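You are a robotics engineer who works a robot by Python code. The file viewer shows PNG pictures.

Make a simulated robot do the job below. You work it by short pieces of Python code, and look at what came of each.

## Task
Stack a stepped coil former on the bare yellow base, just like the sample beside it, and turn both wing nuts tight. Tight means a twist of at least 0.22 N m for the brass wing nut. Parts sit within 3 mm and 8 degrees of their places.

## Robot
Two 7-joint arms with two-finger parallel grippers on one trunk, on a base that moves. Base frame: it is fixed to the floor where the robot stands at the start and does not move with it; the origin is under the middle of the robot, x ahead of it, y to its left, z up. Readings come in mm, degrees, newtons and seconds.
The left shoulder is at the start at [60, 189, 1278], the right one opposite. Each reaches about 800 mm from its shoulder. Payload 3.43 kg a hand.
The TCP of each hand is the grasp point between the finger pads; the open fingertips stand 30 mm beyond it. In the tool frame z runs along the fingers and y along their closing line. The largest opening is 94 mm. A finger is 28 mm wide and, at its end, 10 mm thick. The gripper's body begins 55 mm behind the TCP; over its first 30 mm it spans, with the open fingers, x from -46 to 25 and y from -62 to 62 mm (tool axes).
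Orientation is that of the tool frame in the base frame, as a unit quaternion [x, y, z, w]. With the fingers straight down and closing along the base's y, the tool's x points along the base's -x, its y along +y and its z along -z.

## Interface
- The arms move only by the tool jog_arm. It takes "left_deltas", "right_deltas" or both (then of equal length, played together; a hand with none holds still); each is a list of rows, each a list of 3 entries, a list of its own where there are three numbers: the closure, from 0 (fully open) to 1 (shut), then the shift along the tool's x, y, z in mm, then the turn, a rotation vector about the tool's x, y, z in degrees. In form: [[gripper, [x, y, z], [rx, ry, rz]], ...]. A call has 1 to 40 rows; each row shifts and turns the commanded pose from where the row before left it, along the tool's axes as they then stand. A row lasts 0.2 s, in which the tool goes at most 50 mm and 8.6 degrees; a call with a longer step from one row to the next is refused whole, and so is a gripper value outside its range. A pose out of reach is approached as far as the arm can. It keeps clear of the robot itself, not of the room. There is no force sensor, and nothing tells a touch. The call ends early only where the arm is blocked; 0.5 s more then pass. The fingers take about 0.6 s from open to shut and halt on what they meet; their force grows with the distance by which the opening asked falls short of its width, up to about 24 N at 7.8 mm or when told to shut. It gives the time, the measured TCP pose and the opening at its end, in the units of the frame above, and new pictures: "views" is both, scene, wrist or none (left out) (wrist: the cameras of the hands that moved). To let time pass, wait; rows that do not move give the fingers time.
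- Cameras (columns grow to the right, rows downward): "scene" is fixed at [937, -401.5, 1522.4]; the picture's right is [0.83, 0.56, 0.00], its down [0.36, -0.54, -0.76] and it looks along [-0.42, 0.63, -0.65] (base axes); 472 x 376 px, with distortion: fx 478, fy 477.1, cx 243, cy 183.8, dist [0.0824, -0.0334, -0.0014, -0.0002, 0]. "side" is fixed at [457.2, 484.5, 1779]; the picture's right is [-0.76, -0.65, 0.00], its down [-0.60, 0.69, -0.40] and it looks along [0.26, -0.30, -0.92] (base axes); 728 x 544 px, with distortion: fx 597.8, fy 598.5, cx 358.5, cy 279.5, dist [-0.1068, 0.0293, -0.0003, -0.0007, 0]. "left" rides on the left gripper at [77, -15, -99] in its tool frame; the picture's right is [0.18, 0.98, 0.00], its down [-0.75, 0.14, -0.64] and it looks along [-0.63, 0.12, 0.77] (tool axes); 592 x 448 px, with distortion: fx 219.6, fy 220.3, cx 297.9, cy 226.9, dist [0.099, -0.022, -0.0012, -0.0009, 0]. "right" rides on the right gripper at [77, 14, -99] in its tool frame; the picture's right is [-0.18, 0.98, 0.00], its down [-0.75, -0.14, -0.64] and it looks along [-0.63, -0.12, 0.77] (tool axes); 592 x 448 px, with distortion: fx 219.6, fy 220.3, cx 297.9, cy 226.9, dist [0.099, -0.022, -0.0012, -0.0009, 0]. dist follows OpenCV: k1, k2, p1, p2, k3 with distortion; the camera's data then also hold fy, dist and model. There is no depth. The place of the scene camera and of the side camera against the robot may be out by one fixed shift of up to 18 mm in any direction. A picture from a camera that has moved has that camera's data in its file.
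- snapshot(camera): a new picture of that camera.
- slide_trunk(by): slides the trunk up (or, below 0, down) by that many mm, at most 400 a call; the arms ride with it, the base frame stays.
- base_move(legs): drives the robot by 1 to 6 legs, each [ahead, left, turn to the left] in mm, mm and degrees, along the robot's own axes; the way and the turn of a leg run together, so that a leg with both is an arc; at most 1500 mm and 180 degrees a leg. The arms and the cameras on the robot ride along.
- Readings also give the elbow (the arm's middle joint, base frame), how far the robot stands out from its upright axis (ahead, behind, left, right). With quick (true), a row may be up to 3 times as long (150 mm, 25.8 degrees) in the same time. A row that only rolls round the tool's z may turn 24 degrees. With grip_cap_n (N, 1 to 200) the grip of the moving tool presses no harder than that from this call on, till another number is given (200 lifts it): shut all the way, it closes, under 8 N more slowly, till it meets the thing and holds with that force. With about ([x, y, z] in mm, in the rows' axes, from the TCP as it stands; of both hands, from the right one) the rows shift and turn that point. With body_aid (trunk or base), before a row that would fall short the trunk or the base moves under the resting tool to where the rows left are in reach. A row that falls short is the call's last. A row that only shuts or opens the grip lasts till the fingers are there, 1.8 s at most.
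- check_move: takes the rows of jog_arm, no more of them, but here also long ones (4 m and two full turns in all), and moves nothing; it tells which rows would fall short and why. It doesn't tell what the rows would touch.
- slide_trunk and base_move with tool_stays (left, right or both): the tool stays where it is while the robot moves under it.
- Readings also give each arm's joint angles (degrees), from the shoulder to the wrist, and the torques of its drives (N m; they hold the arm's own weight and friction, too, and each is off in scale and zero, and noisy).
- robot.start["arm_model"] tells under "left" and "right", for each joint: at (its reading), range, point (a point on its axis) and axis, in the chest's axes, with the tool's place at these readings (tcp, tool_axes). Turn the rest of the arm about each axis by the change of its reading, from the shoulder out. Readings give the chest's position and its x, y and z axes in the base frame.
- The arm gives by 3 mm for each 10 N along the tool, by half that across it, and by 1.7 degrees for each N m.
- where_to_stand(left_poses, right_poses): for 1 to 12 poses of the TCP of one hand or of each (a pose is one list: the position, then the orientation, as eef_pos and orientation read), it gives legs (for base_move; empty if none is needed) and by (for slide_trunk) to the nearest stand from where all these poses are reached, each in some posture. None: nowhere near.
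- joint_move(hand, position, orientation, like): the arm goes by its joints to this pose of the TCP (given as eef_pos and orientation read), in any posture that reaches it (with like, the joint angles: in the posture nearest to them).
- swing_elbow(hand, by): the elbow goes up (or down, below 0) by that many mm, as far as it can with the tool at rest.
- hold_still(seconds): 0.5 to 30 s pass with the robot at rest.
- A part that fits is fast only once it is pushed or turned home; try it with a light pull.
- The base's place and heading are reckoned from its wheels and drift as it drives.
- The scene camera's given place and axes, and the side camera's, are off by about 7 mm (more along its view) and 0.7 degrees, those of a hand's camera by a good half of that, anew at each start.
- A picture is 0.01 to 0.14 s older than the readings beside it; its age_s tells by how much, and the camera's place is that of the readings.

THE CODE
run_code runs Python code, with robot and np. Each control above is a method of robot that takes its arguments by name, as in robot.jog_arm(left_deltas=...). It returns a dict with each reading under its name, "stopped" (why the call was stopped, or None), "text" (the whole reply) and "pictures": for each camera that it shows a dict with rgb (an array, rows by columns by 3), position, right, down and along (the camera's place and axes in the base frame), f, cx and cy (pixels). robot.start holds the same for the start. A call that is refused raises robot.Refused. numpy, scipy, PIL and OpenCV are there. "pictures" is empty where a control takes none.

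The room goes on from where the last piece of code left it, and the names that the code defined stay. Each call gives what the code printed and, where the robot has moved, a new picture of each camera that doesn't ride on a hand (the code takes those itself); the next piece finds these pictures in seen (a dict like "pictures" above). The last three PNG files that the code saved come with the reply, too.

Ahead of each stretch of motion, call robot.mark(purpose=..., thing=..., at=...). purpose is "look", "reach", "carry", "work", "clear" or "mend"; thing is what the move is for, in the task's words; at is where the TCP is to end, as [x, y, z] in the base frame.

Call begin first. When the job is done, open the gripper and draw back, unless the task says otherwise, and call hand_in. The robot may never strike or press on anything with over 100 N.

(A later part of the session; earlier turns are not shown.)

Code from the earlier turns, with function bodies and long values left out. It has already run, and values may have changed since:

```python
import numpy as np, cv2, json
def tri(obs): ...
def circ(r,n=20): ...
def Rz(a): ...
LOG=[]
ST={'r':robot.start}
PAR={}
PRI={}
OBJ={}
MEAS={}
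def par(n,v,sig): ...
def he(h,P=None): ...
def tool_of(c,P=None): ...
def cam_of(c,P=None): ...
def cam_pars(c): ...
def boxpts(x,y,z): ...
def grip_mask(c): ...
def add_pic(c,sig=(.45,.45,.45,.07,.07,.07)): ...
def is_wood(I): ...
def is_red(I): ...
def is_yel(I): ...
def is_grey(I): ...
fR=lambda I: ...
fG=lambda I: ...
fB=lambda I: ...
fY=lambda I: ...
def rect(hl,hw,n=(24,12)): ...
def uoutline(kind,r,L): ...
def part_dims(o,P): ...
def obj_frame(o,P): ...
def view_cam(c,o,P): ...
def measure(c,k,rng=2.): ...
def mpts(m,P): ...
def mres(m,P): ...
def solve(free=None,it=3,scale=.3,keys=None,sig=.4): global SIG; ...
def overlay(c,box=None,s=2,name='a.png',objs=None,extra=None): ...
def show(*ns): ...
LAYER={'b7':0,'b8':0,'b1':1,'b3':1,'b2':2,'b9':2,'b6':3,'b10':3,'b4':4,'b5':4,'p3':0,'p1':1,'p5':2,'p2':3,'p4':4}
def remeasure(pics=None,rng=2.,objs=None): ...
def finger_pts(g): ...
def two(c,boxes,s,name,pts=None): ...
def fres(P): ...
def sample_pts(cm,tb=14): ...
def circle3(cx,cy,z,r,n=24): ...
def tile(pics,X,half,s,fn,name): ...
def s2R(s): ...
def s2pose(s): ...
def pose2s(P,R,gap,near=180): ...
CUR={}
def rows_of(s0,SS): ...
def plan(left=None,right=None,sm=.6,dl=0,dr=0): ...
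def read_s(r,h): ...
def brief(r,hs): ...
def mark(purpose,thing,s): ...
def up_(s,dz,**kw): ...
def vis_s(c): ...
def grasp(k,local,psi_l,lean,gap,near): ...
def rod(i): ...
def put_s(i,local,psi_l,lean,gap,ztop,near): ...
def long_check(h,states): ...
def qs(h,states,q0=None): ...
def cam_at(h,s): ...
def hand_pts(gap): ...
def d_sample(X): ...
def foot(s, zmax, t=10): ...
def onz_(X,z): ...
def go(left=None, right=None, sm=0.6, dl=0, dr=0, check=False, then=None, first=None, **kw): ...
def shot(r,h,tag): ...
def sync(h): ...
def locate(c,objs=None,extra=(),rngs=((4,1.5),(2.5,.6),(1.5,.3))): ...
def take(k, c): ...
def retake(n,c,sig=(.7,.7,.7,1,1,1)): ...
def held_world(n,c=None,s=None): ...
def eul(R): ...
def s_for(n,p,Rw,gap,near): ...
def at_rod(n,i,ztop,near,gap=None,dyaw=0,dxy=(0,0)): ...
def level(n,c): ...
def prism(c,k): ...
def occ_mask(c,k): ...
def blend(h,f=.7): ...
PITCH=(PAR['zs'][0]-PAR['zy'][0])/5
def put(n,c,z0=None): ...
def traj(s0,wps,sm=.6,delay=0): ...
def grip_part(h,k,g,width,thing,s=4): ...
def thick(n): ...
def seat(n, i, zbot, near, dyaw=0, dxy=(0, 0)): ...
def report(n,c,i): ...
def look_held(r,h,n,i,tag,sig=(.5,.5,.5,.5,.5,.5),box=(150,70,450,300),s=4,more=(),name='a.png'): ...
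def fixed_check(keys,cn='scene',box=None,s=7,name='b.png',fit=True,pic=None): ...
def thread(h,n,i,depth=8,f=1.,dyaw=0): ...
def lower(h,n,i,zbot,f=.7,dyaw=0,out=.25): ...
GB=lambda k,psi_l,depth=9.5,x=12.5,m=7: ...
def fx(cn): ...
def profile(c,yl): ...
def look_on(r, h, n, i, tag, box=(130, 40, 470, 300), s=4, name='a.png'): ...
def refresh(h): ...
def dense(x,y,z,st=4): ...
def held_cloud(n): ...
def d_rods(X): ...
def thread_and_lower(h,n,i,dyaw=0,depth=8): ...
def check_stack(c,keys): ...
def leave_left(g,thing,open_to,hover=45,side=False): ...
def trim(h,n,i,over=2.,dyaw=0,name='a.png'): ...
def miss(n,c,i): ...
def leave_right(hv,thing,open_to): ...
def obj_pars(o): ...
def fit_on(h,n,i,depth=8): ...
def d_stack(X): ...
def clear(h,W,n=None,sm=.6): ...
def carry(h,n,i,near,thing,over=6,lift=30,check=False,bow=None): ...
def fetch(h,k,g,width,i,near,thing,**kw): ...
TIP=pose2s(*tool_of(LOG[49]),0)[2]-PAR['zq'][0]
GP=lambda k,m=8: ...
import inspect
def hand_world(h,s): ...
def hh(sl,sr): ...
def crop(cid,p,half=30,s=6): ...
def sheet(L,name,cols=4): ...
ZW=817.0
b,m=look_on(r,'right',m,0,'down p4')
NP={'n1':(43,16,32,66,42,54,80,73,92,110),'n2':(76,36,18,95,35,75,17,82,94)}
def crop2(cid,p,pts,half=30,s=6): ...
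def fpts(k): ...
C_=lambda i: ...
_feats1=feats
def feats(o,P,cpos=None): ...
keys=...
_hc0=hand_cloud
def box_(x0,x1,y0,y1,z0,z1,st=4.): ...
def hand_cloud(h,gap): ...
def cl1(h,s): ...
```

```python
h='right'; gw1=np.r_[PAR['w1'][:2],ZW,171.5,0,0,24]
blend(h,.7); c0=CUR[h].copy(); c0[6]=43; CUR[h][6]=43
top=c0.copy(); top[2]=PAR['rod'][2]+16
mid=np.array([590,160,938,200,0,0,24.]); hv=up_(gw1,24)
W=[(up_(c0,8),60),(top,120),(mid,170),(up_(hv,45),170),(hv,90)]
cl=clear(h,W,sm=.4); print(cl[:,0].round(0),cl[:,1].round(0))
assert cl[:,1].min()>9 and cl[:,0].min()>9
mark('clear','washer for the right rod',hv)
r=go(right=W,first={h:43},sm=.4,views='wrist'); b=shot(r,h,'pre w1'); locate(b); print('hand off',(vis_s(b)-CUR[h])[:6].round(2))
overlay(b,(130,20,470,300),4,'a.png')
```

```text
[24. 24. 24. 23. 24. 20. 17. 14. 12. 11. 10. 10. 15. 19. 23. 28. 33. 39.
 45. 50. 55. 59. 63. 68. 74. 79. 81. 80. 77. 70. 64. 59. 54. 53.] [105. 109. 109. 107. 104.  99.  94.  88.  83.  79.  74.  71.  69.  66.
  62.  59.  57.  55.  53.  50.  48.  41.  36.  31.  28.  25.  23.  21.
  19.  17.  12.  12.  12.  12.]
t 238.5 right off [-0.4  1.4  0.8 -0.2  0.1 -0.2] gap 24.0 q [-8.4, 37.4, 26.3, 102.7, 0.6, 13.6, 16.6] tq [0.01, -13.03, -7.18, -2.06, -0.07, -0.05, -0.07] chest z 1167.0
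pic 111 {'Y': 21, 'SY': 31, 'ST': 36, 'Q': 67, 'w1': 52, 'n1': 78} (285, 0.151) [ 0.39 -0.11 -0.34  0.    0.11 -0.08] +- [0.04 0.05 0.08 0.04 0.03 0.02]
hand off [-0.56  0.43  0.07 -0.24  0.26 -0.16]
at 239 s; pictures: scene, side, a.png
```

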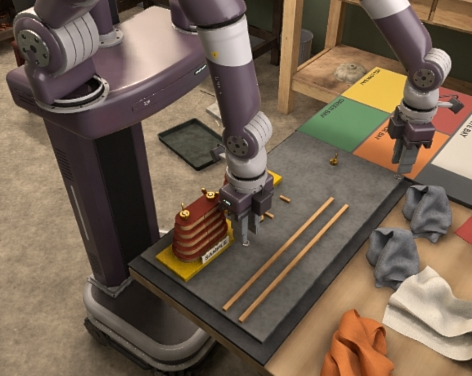

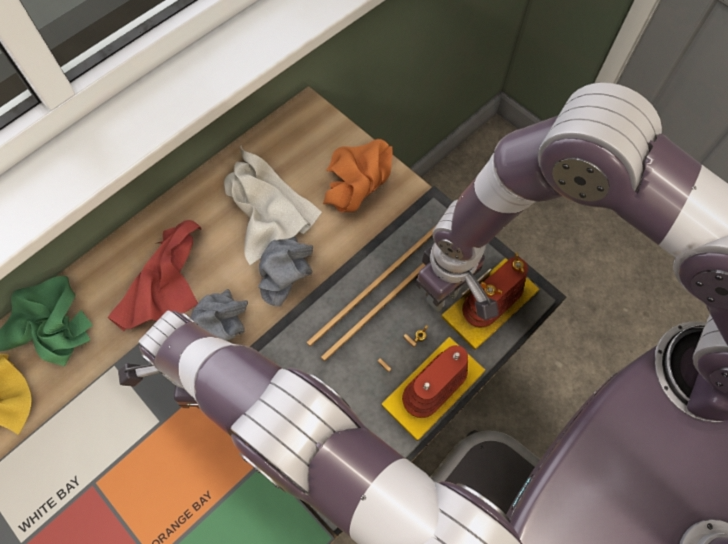

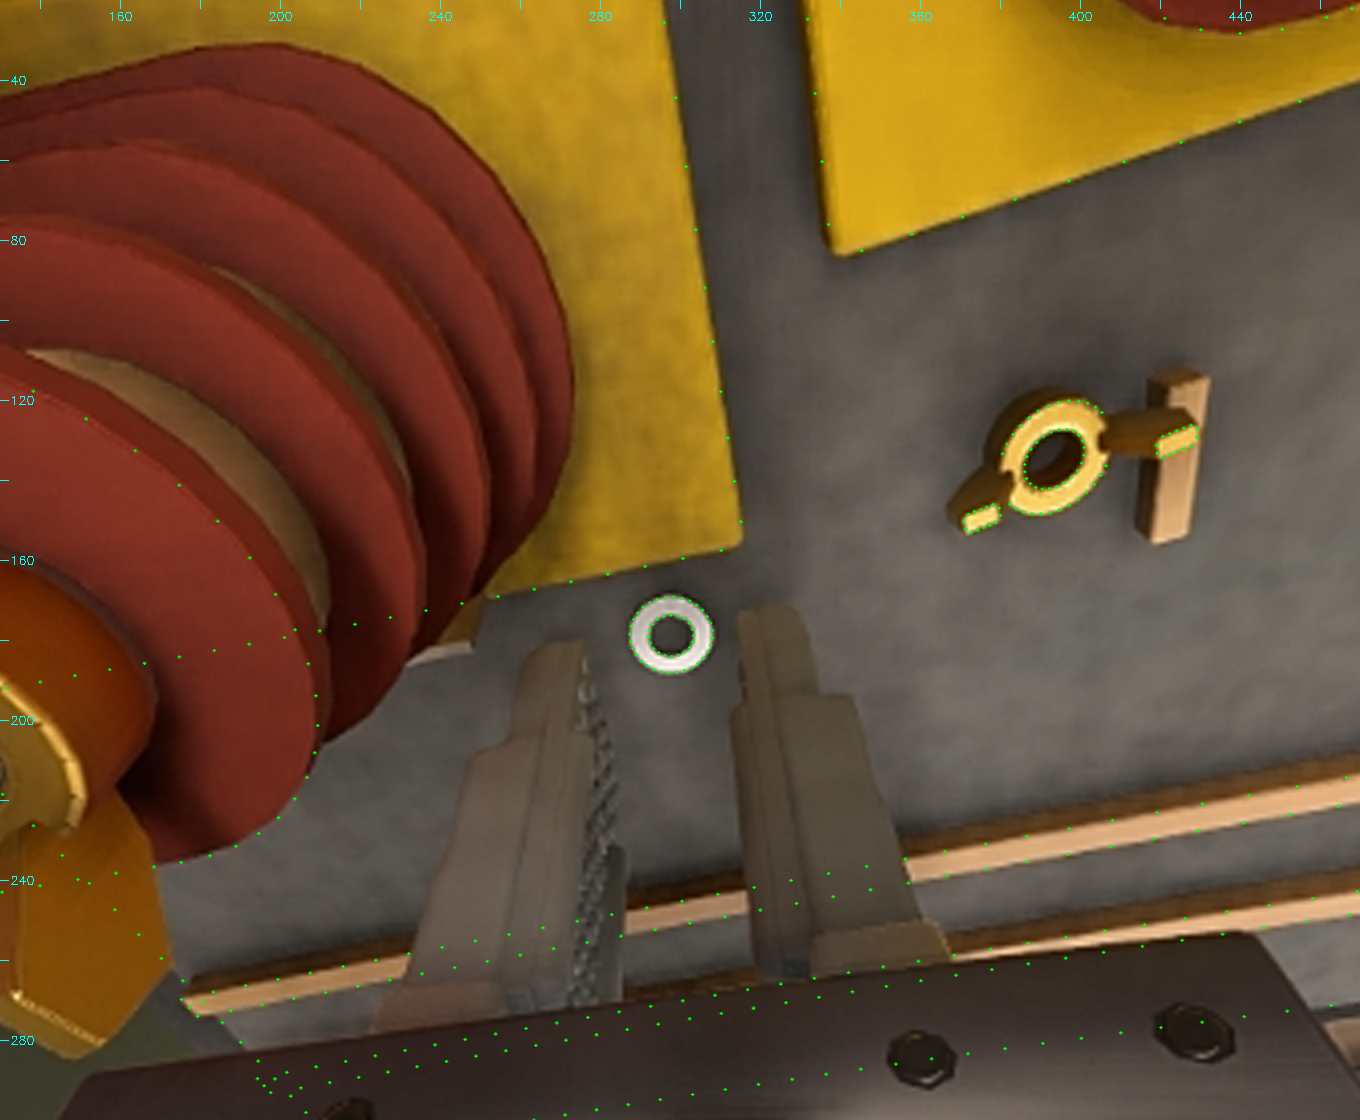

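```python
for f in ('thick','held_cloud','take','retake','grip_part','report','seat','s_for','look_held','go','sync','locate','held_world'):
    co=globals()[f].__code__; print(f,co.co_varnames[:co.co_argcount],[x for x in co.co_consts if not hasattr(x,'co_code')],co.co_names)
p,R=obj_frame(OBJ['SY'],PAR); F=(foot(gw1,830)-p)@R; print(PAR['dimy'],np.abs(F[:,1]).min())
```

```text
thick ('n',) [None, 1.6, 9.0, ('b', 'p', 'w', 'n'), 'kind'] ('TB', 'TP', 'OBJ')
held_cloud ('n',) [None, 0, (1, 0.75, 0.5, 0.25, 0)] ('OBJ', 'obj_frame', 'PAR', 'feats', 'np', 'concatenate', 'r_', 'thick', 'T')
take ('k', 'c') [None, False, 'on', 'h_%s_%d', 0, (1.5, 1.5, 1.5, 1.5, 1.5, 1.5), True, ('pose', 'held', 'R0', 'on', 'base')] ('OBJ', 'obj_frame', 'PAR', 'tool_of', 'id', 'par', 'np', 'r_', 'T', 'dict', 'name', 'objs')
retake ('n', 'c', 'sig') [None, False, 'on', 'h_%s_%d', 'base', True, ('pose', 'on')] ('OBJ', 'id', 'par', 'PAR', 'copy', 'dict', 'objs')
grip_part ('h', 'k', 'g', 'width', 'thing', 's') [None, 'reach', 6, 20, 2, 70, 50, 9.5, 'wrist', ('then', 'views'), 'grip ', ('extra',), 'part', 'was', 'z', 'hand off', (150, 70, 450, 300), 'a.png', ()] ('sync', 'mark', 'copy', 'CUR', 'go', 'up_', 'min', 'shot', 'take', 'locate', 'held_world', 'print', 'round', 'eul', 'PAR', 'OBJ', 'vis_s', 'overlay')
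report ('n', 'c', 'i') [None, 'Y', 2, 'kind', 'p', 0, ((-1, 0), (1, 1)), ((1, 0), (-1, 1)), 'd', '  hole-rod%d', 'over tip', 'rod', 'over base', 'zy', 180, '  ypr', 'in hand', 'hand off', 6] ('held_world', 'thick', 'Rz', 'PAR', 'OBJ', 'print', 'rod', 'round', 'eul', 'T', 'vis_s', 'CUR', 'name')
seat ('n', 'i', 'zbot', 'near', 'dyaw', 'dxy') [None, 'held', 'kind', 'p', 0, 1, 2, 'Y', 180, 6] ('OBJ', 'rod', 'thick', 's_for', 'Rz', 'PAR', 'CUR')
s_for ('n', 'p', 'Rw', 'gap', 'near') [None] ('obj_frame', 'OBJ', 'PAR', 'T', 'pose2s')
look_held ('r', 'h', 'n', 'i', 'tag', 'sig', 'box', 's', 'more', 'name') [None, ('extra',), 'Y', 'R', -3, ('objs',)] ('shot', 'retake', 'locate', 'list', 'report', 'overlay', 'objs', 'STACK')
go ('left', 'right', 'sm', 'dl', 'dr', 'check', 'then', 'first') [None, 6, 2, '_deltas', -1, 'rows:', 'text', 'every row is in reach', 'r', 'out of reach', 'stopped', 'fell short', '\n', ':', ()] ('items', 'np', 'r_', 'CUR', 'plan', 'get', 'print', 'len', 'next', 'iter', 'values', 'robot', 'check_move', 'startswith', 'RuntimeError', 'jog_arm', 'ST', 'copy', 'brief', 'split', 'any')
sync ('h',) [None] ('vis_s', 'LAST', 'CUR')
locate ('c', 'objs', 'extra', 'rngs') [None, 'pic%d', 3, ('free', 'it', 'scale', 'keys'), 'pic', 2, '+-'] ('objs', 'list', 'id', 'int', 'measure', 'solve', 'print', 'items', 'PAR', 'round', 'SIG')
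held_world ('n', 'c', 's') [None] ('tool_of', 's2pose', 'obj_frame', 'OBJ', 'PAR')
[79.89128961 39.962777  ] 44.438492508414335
at 239 s; pictures: none, as the robot has not moved
```

```python
h='left'; a=refresh(h); v1=vis_s(a); v0=vis_s(LOG[105]); print((v1-CUR[h]).round(2),(v0-CUR[h]).round(2))
blend(h,.8)
gw2=np.r_[PAR['w2'][:2],816.8,40,0,0,24]
mark('reach','washer for the left rod',gw2)
r=go(left=[(up_(gw2,5),50),(gw2,12)],sm=.4,views='wrist'); a=shot(r,h,'at w2'); locate(a); print('hand',vis_s(a).round(2),(vis_s(a)-CUR[h])[:6].round(2))
overlay(a,(240,140,370,250),9,'a.png')
```

```text
pic 112 {'M': 14, 'w2': 52} (66, 0.102) [ 0.32  0.43 -0.21  0.    0.    0.02] +- [0.19 0.24 0.54 0.08 0.08 0.07]
[ 0.91  1.25 -1.21  0.28  0.08  0.29  0.  ] [ 0.75  1.83 -1.07  0.27 -0.15  0.4   0.  ]
t 240.4 left off [-1.9  1.9  2.3  0.3  0.1  0.2] gap 24.2 q [3.4, 65.2, 14.8, 56.4, -0.4, 43.6, -142.9] tq [0.74, -16.78, -10.83, -3.74, -0.01, 0.06, 0.16] chest z 1167.0
pic 113 {'M': 9, 'w2': 52} (61, 0.151) [ 0.62 -0.05 -0.46 -0.   -0.    0.01] +- [0.19 0.25 0.49 0.08 0.08 0.08]
hand [7.7076e+02 4.6144e+02 8.1775e+02 4.0270e+01 6.0000e-02 3.2000e-01
 2.4000e+01] [-0.48  1.49  0.95  0.27  0.06  0.32]
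at 240 s; pictures: scene, side, a.png
```

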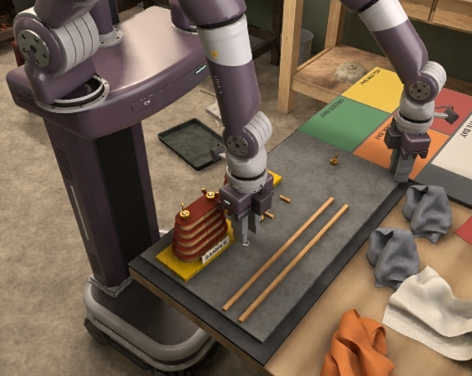

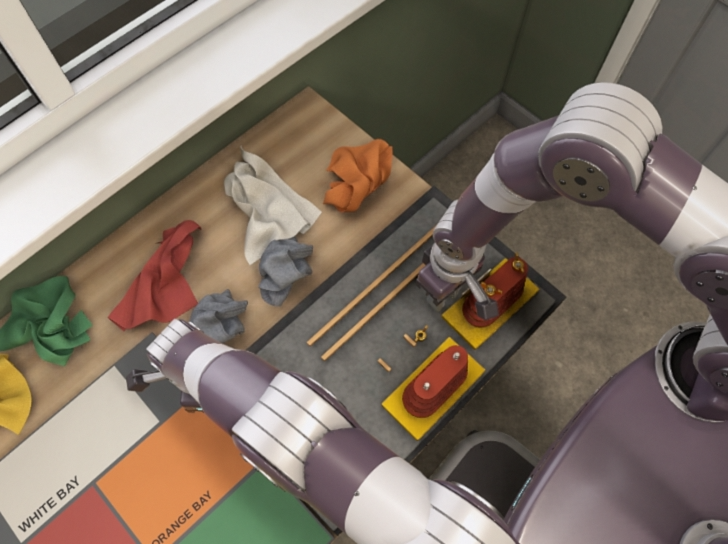

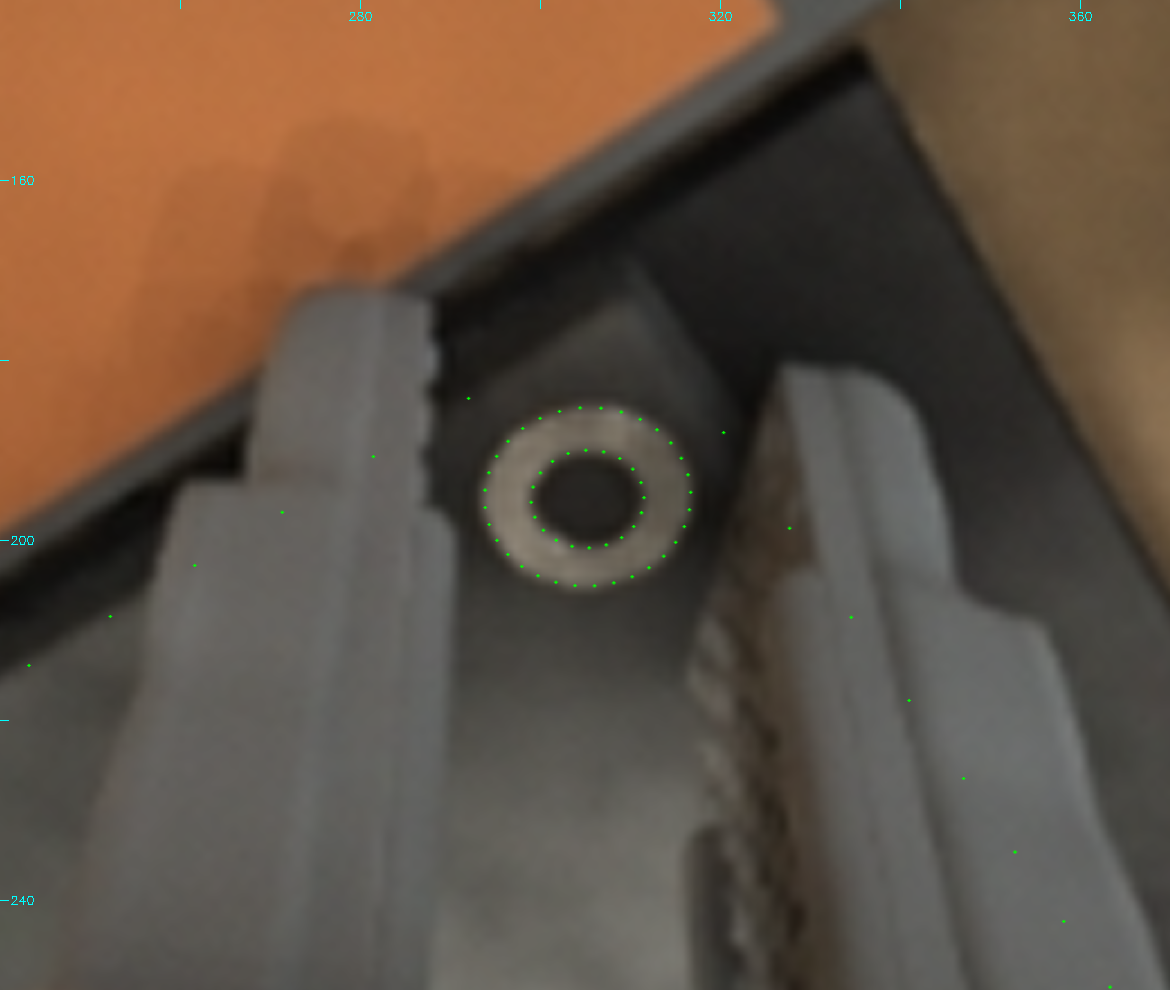

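```python
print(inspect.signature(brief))
def grip(h,gap,**kw):
    r=robot.jog_arm(**{h+'_deltas':[[float(np.clip(1-gap/94,0,1)),[0,0,0],[0,0,0]]]},views='wrist',**kw); ST['r']=r
    print('t',r['time_s'],'gap',r[h+'_finger_gap'],'tq',r[h+'_joint torques'] if h+'_joint torques' in r else [v for k,v in r.items() if k.startswith(h) and 'torq' in k],r['stopped']); CUR[h][6]=gap; return r
r=grip('left',11.0); a=shot(r,'left','grip w2')
PAR['w2'][2]=0
n=take('w2',a); PRI[n]=(PAR[n].copy(),np.array([2,2,.5,.5,2,2])); locate(a,extra=[n]); p,R=held_world(n,a); print(p.round(2),eul(R).round(1),PAR[n].round(2),vis_s(a).round(2))
overlay(a,(240,140,370,250),9,'a.png')
```

```text
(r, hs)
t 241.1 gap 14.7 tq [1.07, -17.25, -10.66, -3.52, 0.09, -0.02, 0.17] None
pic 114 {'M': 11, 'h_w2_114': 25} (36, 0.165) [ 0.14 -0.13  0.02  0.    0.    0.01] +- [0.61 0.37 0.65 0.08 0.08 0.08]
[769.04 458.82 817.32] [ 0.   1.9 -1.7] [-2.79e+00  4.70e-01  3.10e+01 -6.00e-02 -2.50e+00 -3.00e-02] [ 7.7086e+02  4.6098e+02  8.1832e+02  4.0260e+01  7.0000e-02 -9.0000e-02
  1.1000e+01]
at 241 s; pictures: scene, side, a.png
```

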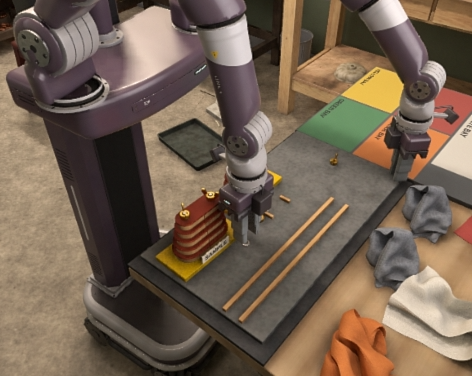

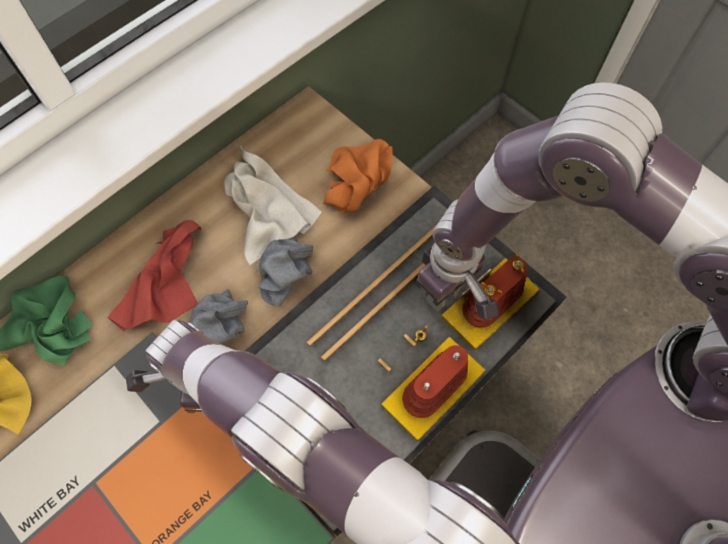

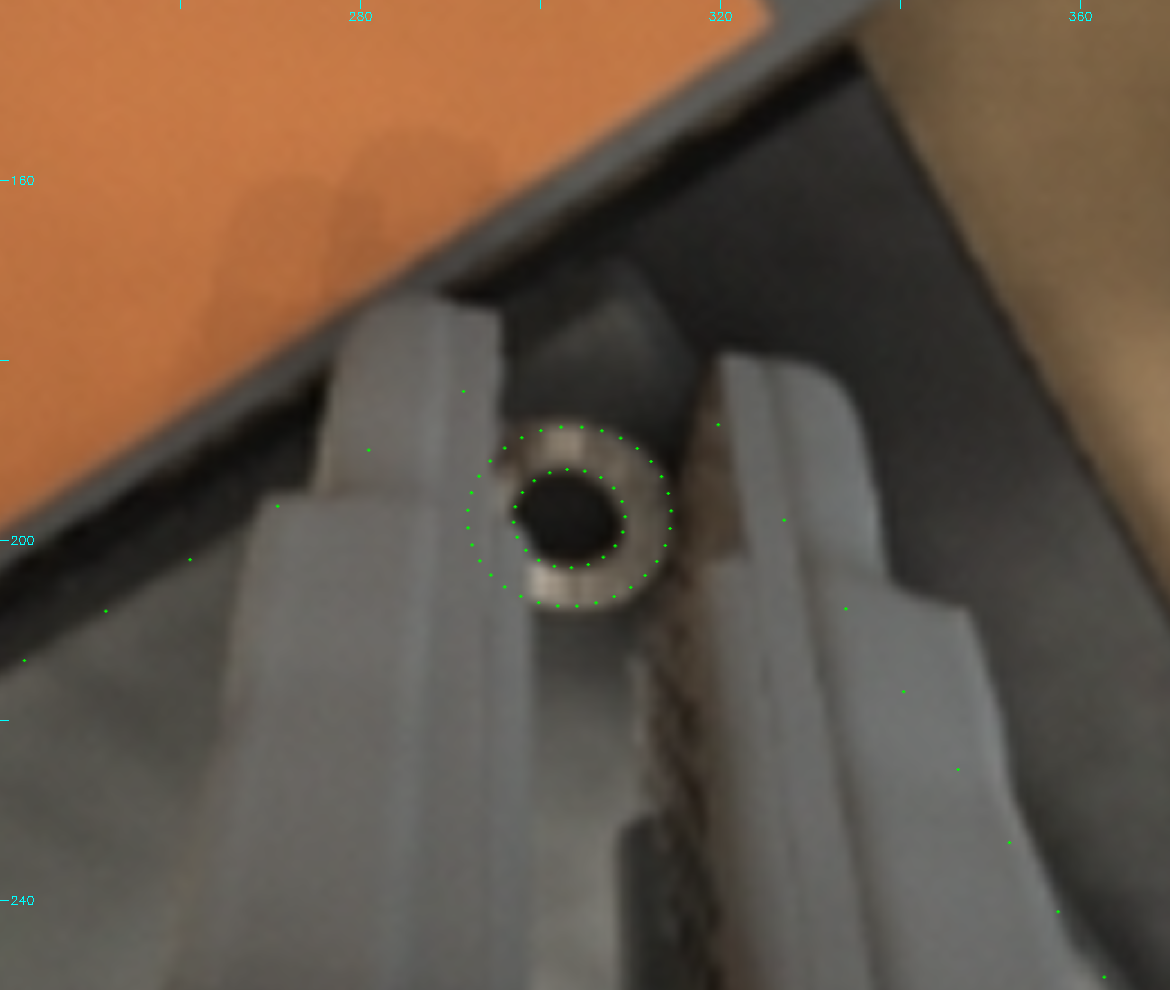

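```python
h='left'; level(n,a); blend(h,.8)
mark('carry','washer for the left rod',np.r_[rod(1)[:2],921.5,85,0,0,11])
r=go(left=[(up_(CUR[h],14),25)],sm=.4,views='wrist'); a=shot(r,h,'lift w2'); n=retake(n,a,(1,1,.4,.5,2,2)); locate(a,extra=[n]); p,R=held_world(n,a); print(p.round(2),eul(R).round(1),PAR[n].round(2),vis_s(a).round(2))
overlay(a,(240,140,370,250),9,'a.png')
```

```text
t 242.3 left off [-0.7 -0.5  0.1  0.  -0.1 -0.1] gap 14.8 q [3.5, 63.2, 14.8, 57.6, 0.3, 44.2, -143.4] tq [1.37, -17.41, -10.76, -3.28, 0.06, 0.1, 0.14] chest z 1167.0
pic 115 {'M': 15, 'h_w2_115': 24} (39, 0.116) [ 0.05 -0.09  0.02 -0.   -0.    0.  ] +- [0.48 0.35 0.65 0.08 0.08 0.08]
[769.6  458.06 830.43] [-0.   1.  -0.9] [-2.670e+00  5.000e-01  3.097e+01 -1.000e-02 -1.230e+00 -1.000e-02] [ 7.7132e+02  4.6017e+02  8.3139e+02  4.0230e+01 -3.0000e-02 -6.0000e-02
  1.1000e+01]
at 242 s; pictures: scene, side, a.png
```

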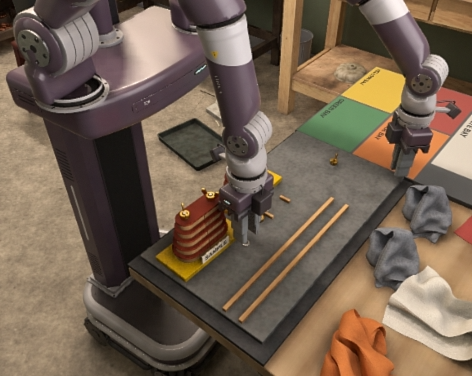

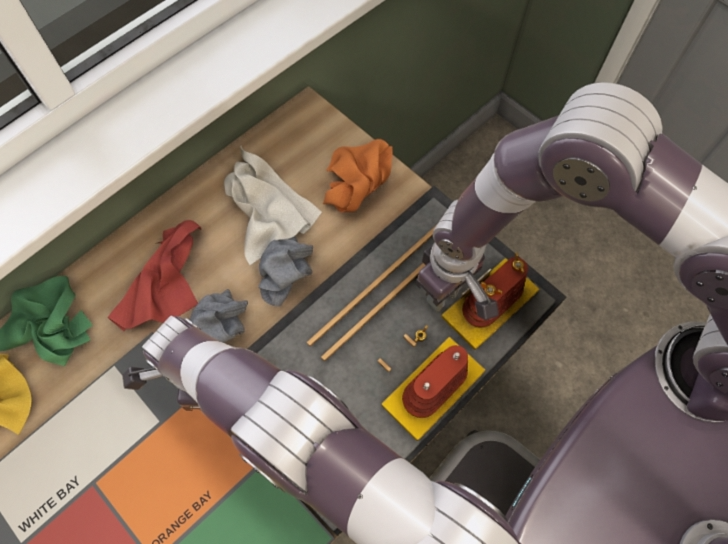

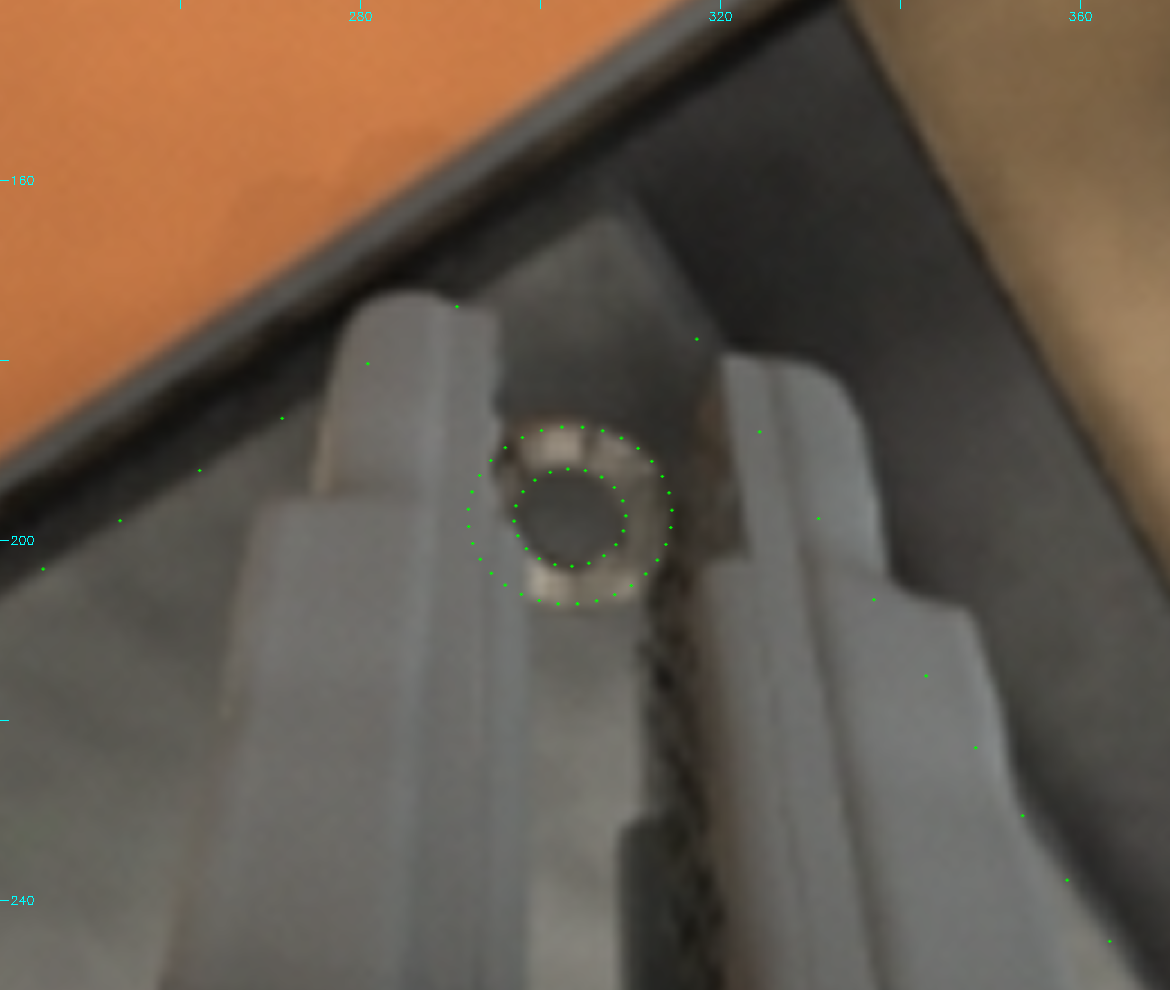

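```python
def spin(n,c,i,psi):
    P,Rt=tool_of(c); PAR[n][3:]=0; OBJ[n]['R0']=Rt.T@Rz(0)
    y0=seat(n,i,935,psi)[3]-psi; OBJ[n]['R0']=Rt.T@Rz(y0); PRI[n]=(PAR[n].copy(),np.array([1,1,.4,.1,.1,.1])); print(seat(n,i,935,psi).round(1))
spin(n,a,1,85)
r=carry('left',n,1,85,'washer for the left rod',over=4,lift=25)
a,n=look_held(r,'left',n,1,'over rod w2',sig=(.3,.3,.2,.1,.1,.1),box=(230,100,390,260),s=7,name='c.png'); print('miss',miss(n,a,1))
```

```text
[ 5.192e+02  2.613e+02  9.376e+02  8.500e+01 -0.000e+00 -1.000e-01
  1.100e+01]
Traceback (most recent call last):
  File "code99", line 5, in <module>
    r=carry('left',n,1,85,'washer for the left rod',over=4,lift=25)
  File "code58", line 24, in carry
    else: raise RuntimeError('no clear way %s'%cl[:k].min(0))
          ^^^^^^^^^^^^^^^^^^^^^^^^^^^^^^^^^^^^^^^^^^^^^^^^^^^
RuntimeError: no clear way [ 13.32022586 149.01241788  25.72729789]
at 242 s; pictures: none, as the robot has not moved
```

```python
r=carry('left',n,1,85,'washer for the left rod',over=5,lift=25)
a,n=look_held(r,'left',n,1,'over rod w2',sig=(.3,.3,.2,.1,.1,.1),box=(230,100,390,260),s=7,name='c.png'); print('miss',miss(n,a,1))
```

```text
via 0.55 clearance rods, sample, stack [ 14.3 149.2  26.7]
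t 245.6 left off [-2.  -0.3 -0.6 -0.5  0.3  0.2] gap 14.8 q [-32.5, 12.9, 33.0, 110.4, -0.8, 23.7, -62.2] tq [1.39, -10.35, -8.18, -1.77, -0.07, 0.02, 0.13] chest z 1167.8
pic 116 {'Y': 41, 's_p3': 10, 'Q': 121, 'M': 43, 's_p5': 16, 's_p2': 11, 's_p4': 14, 'h_w2_116': 14} (270, 0.109) [0.59 0.5  0.1  0.02 0.   0.05] +- [0.18 0.16 0.24 0.06 0.06 0.05]
  hole-rod1 [-1.79  0.75] over tip 4.25 over base 108.68
  ypr [-0.32  0.31 -0.15] in hand [-2.6   0.51 30.99 -0.   -0.   -0.  ] hand off [-1.79  0.66 -0.72 -0.32  0.31  0.16]
miss 1.941638766473469
at 246 s; pictures: scene, side, c.png
```

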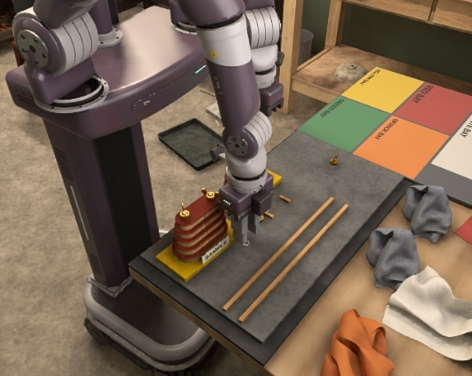

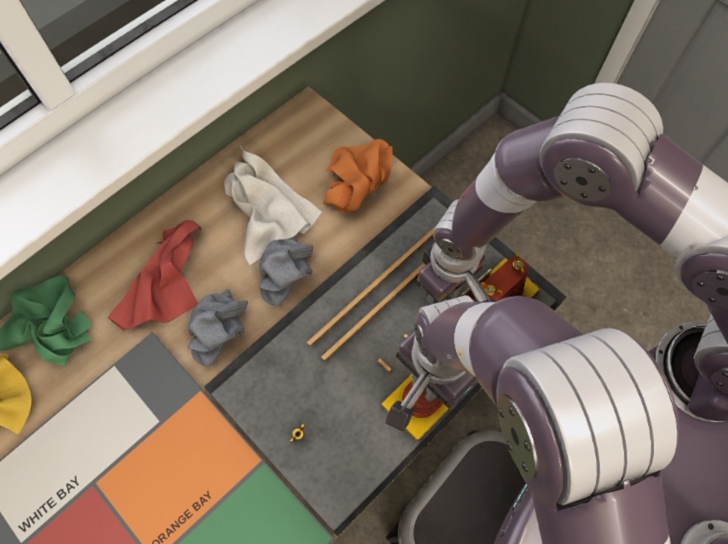

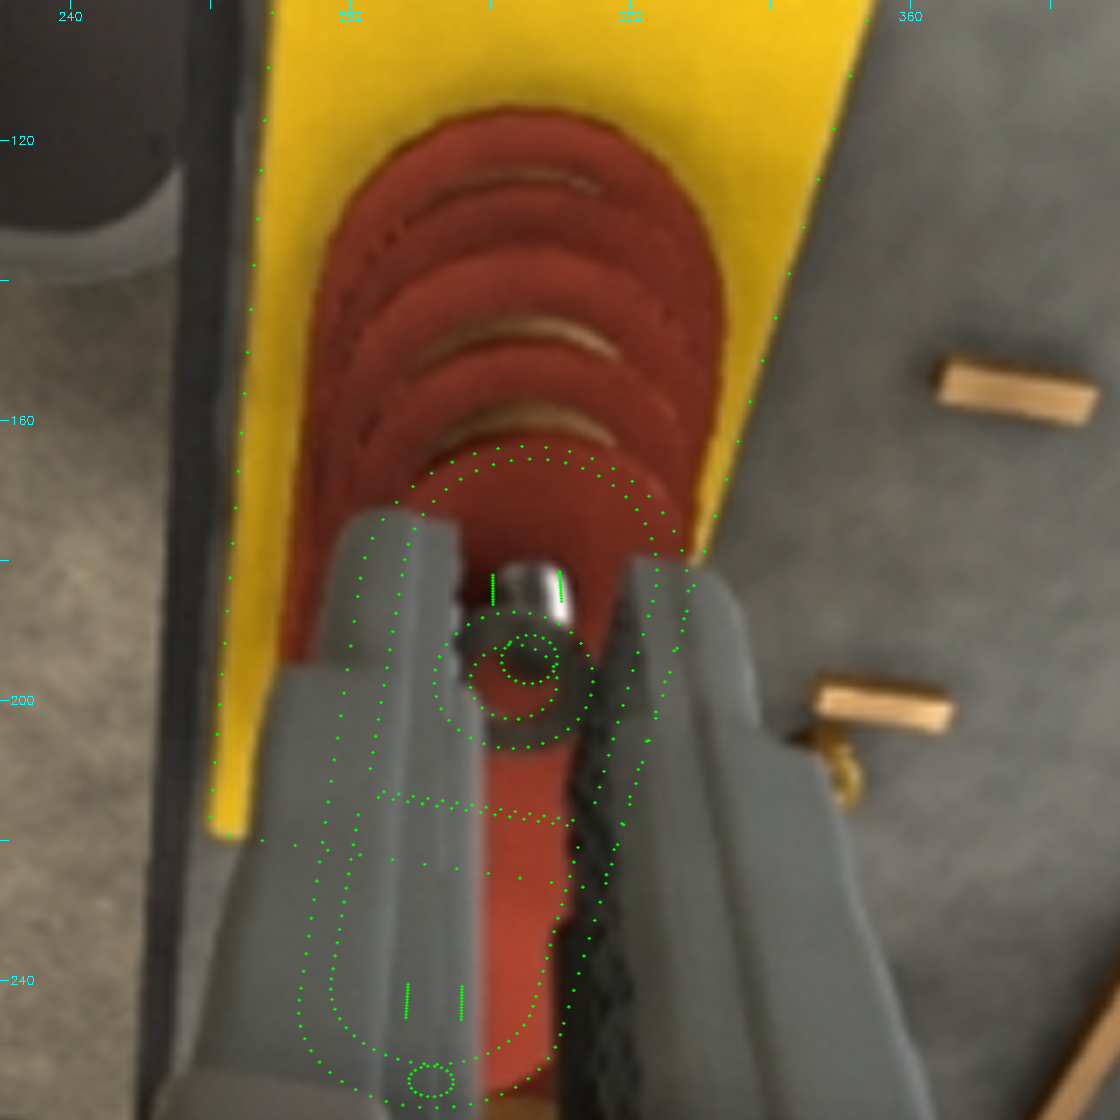

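```python
def rodpts(i,r=None):
    t=np.linspace(0,2*np.pi,24,endpoint=False); p=rod(i); z=PAR['rod'][2]
    ring=lambda r,z:np.c_[p[0]+r*np.cos(t),p[1]+r*np.sin(t),0*t+z]
    return np.r_[ring(2.85,z),ring(4,z-1.2),ring(4,z-12.4)]
print(PAR['rod'])
sheet([crop2(i,np.r_[rod(1)[:2],926],rodpts(1),20,11) for i in (86,104,98,116)]+[crop2(i,np.r_[rod(0)[:2],926],rodpts(0),20,11) for i in (92,110)],'a.png',3)
```

```text
[  3.74060022   2.8812915  931.06922734]
at 246 s; pictures: a.png
```

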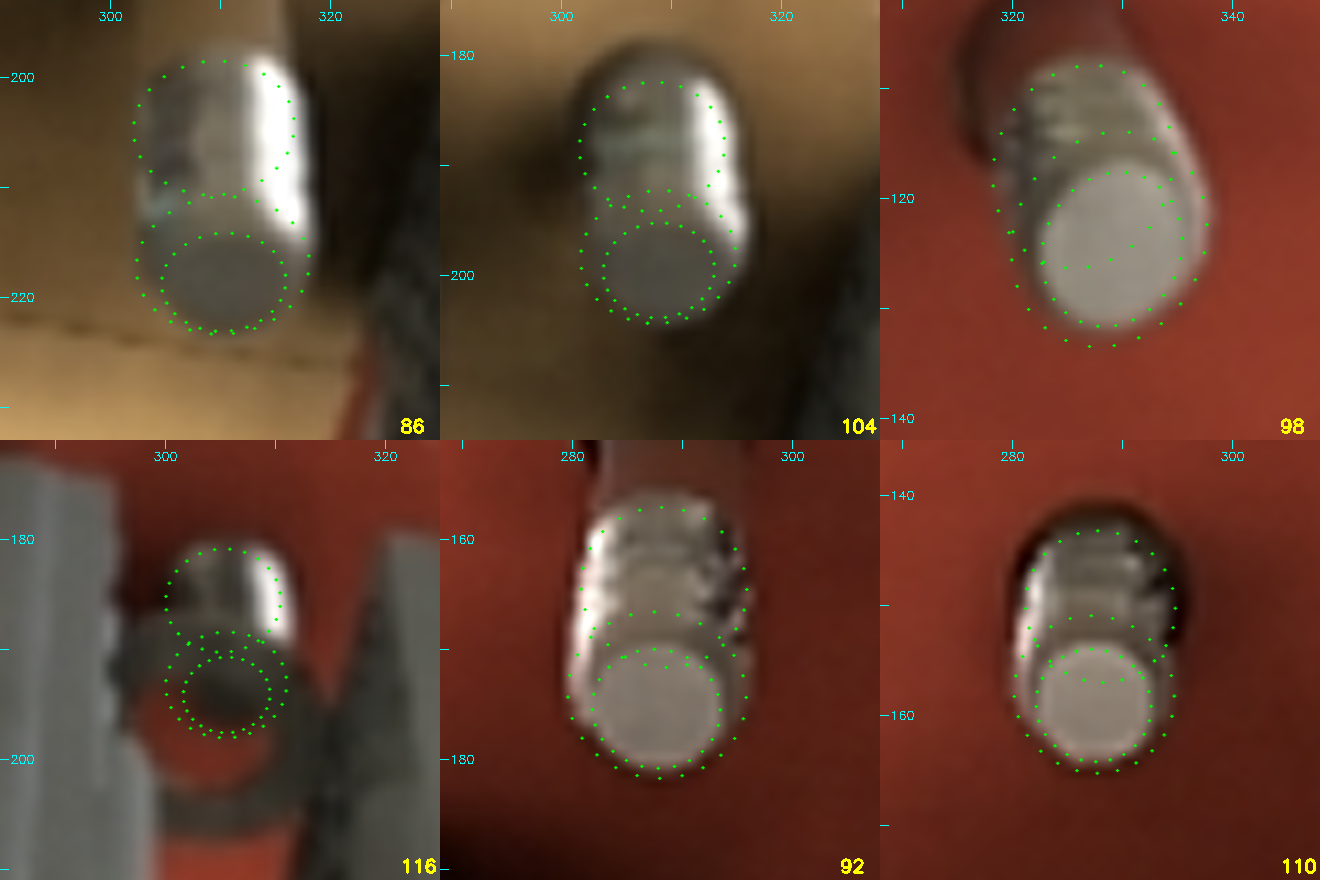

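```python
def trim2(h,n,i,over=1.8,sig=(.2,.2,.15,.1,.1,.1),dxy=(0,0)):
    sync(h); H=seat(n,i,PAR['rod'][2]+over,CUR[h][3],0,dxy)
    r=go(**{h:[(H,10)]},sm=.4,views='wrist'); return look_held(r,h,n,i,'at tip',sig=sig,box=(240,130,370,250),s=8,name='c.png')
a,n=trim2('left',n,1,dxy=(.2,.1)); print('miss',miss(n,a,1))
sheet([crop2(a.id,np.r_[rod(1)[:2],930],rodpts(1),20,14),crop(a.id,np.r_[rod(1)[:2],930],20,14)],'a.png',2)
```

```text
t 246.5 left off [-2.5 -0.2 -0.2  0.2  0.1 -0.3] gap 14.8 q [-32.4, 13.1, 33.2, 110.3, -0.3, 23.0, -62.2] tq [1.38, -9.95, -8.49, -1.67, 0.11, -0.01, 0.07] chest z 1167.8
pic 117 {'Y': 43, 's_p3': 9, 'Q': 120, 'M': 47, 's_p5': 17, 's_p2': 12, 's_p4': 14, 'h_w2_117': 12} (274, 0.137) [ 0.16 -0.41  0.21 -0.01  0.04 -0.  ] +- [0.17 0.16 0.24 0.06 0.06 0.05]
  hole-rod1 [-0.65 -0.55] over tip 2.0 over base 106.44
  ypr [0.24 0.09 0.16] in hand [-2.64  0.53 30.97  0.   -0.   -0.  ] hand off [-0.89 -0.61  0.19  0.24  0.09 -0.16]
miss 0.8524268882617283
at 247 s; pictures: scene, side, c.png, a.png
```

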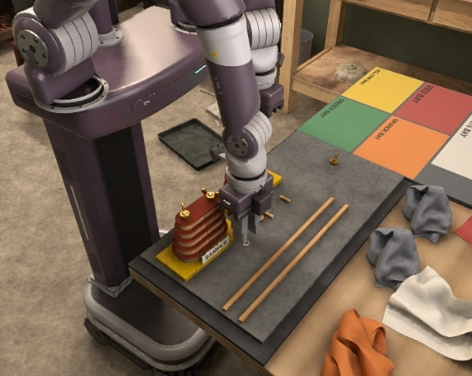

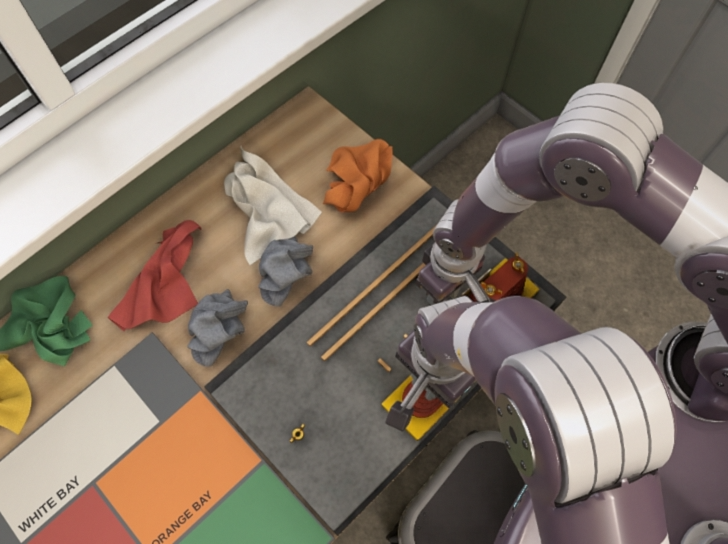

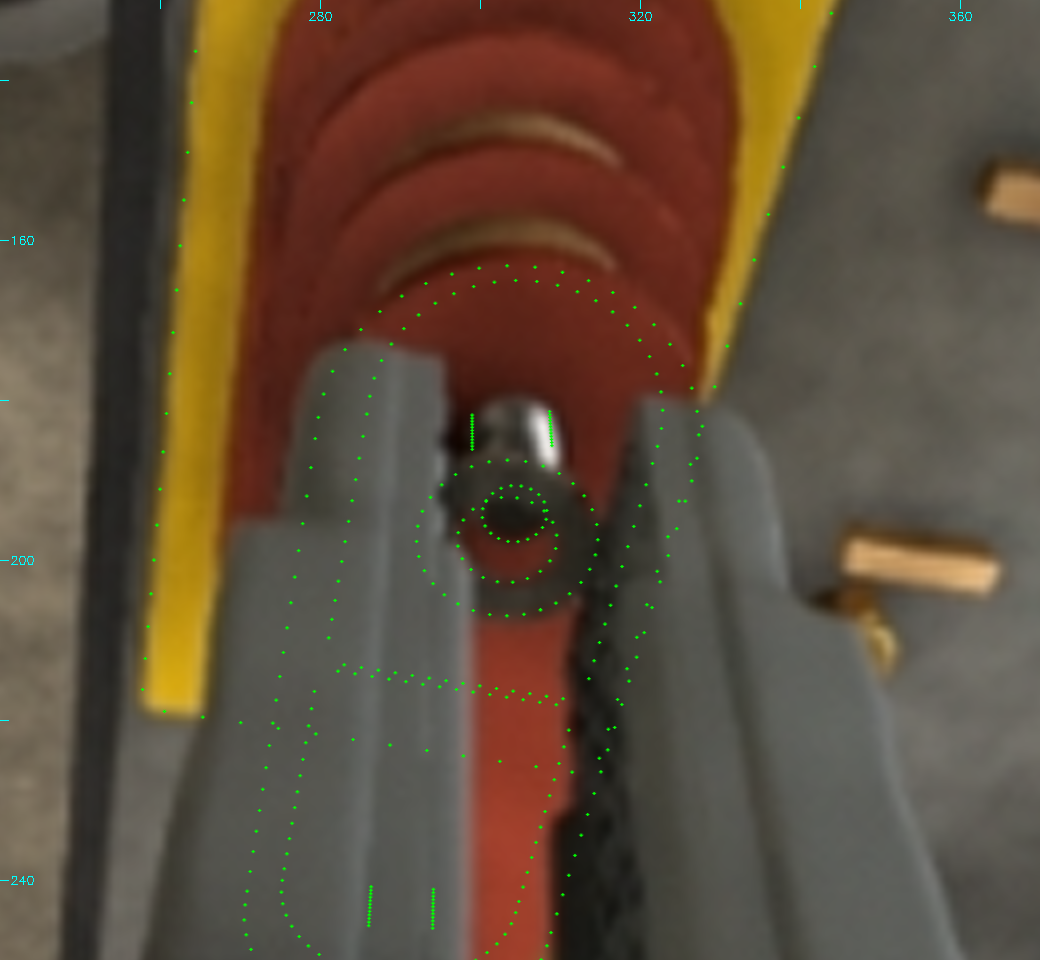

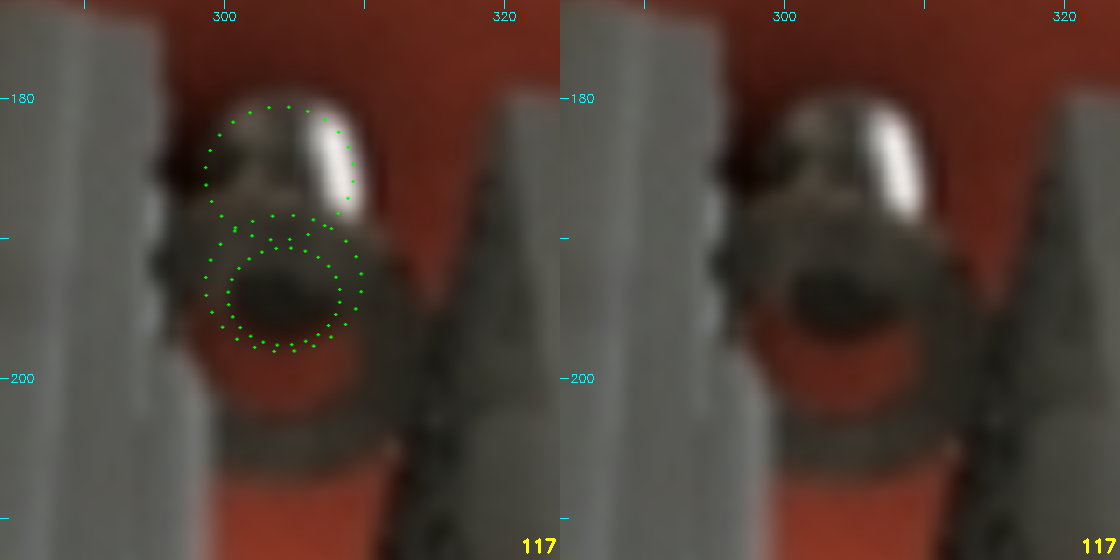

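```python
h='left'; sync(h); H=seat(n,1,PAR['rod'][2],CUR[h][3],0,(.15,.2))
r=go(left=[(up_(H,1.5),6),(up_(H,-4.5),10)],sm=.4,views='wrist')
a=shot(r,h,'on rod w2'); locate(a); report(n,a,1)
def wpts(n,c):
    p,R=held_world(n,c); return p+np.concatenate([f[0] for f in feats(OBJ[n],PAR)])@R.T
sheet([crop2(a.id,np.r_[rod(1)[:2],928],np.r_[wpts(n,a),rodpts(1)[:24]],20,14),crop(a.id,np.r_[rod(1)[:2],928],20,14)],'a.png',2)
```

```text
t 248.2 left off [-0.4 -1.2  1.9  0.2  0.  -0.2] gap 14.8 q [-32.1, 13.9, 33.7, 110.0, -0.3, 22.1, -62.4] tq [0.93, -9.79, -7.73, -1.15, 0.15, 0.08, 0.16] chest z 1167.8
pic 118 {'Y': 44, 'Q': 117, 'M': 44, 's_p5': 14, 's_p2': 12, 's_p4': 10, 'h_w2_117': 17} (241, 0.123) [ 0.11  1.17 -0.24  0.05  0.04 -0.01] +- [0.17 0.17 0.23 0.06 0.06 0.05]
  hole-rod1 [0.1  0.64] over tip -3.43 over base 101.01
  ypr [ 0.23 -0.01  0.17] in hand [-2.64  0.53 30.97  0.   -0.   -0.  ] hand off [-0.07  0.44  1.07  0.23 -0.01 -0.17]
at 248 s; pictures: scene, side, a.png
```

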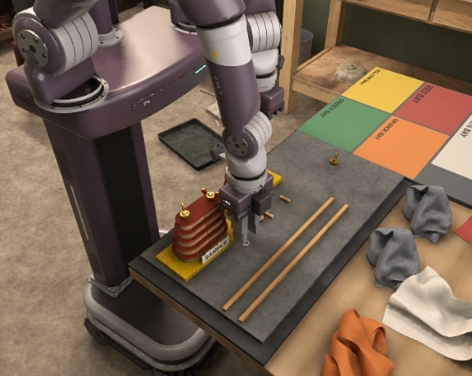

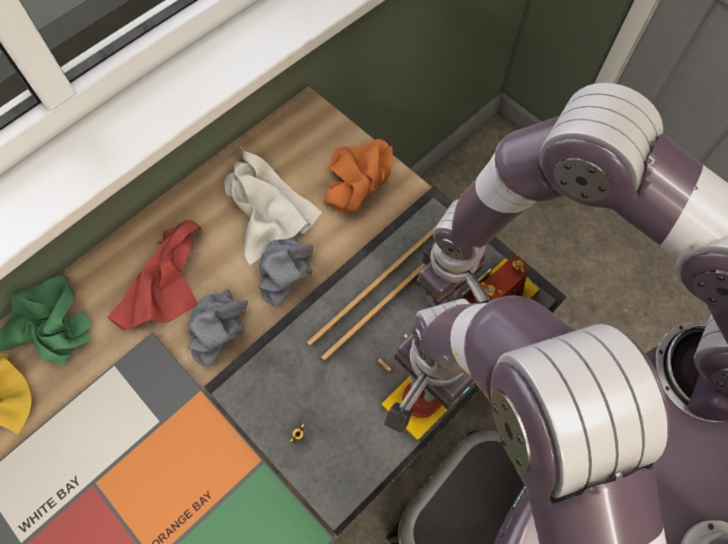

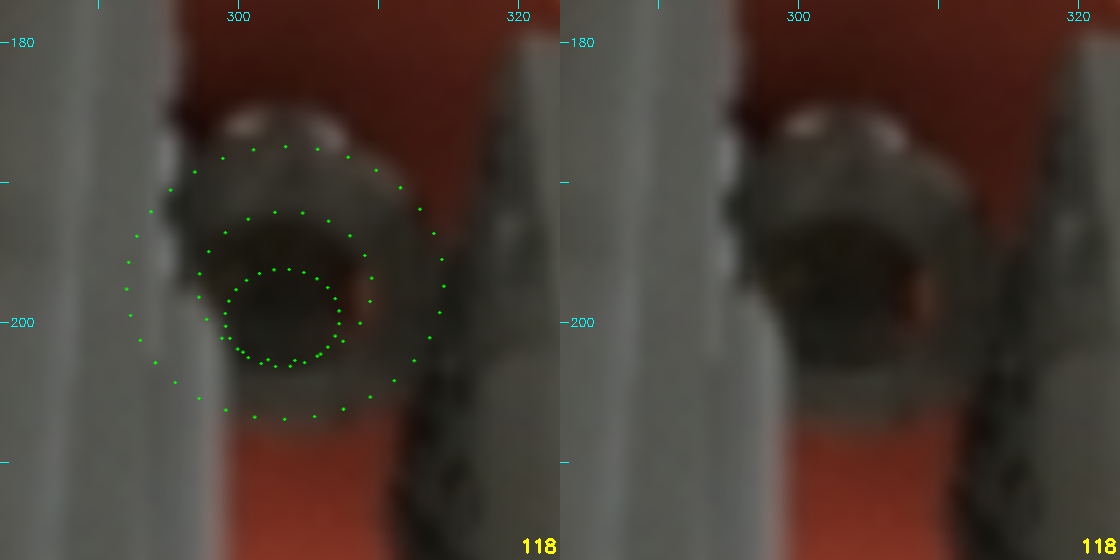

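```python
ZT=PAR['zy'][0]+5*PITCH; print(ZT)
h='left'; blend(h,.7); H=seat(n,1,ZT+.6,CUR[h][3],0,(-.1,.1))
r=go(left=[(H,14)],sm=.4,views='wrist')
a=shot(r,h,'down w2'); locate(a); report(n,a,1)
sheet([crop2(a.id,np.r_[rod(1)[:2],924],np.r_[wpts(n,a),rodpts(1)[:24]],20,14),crop(a.id,np.r_[rod(1)[:2],924],20,14)],'a.png',2)
```

```text
918.662155308505
t 249.4 left off [ 0.   1.   0.5  0.2 -0.1 -0.2] gap 9.9 q [-32.1, 15.0, 34.4, 109.5, -0.2, 20.8, -62.5] tq [1.1, -10.79, -8.56, -1.42, 0.0, 0.0, 0.18] chest z 1167.7
pic 119 {'Y': 45, 's_p3': 10, 's_p1': 11, 'Q': 114, 'M': 43, 's_p5': 17, 's_p2': 16} (256, 0.108) [-0.36 -0.21 -0.22  0.01  0.04 -0.02] +- [0.17 0.15 0.23 0.06 0.06 0.04]
  hole-rod1 [0.21 0.64] over tip -12.1 over base 92.34
  ypr [ 0.22 -0.02  0.05] in hand [-2.64  0.53 30.97  0.   -0.   -0.  ] hand off [ 0.3   0.54 -0.29  0.22 -0.02 -0.05]
at 250 s; pictures: scene, side, a.png
```

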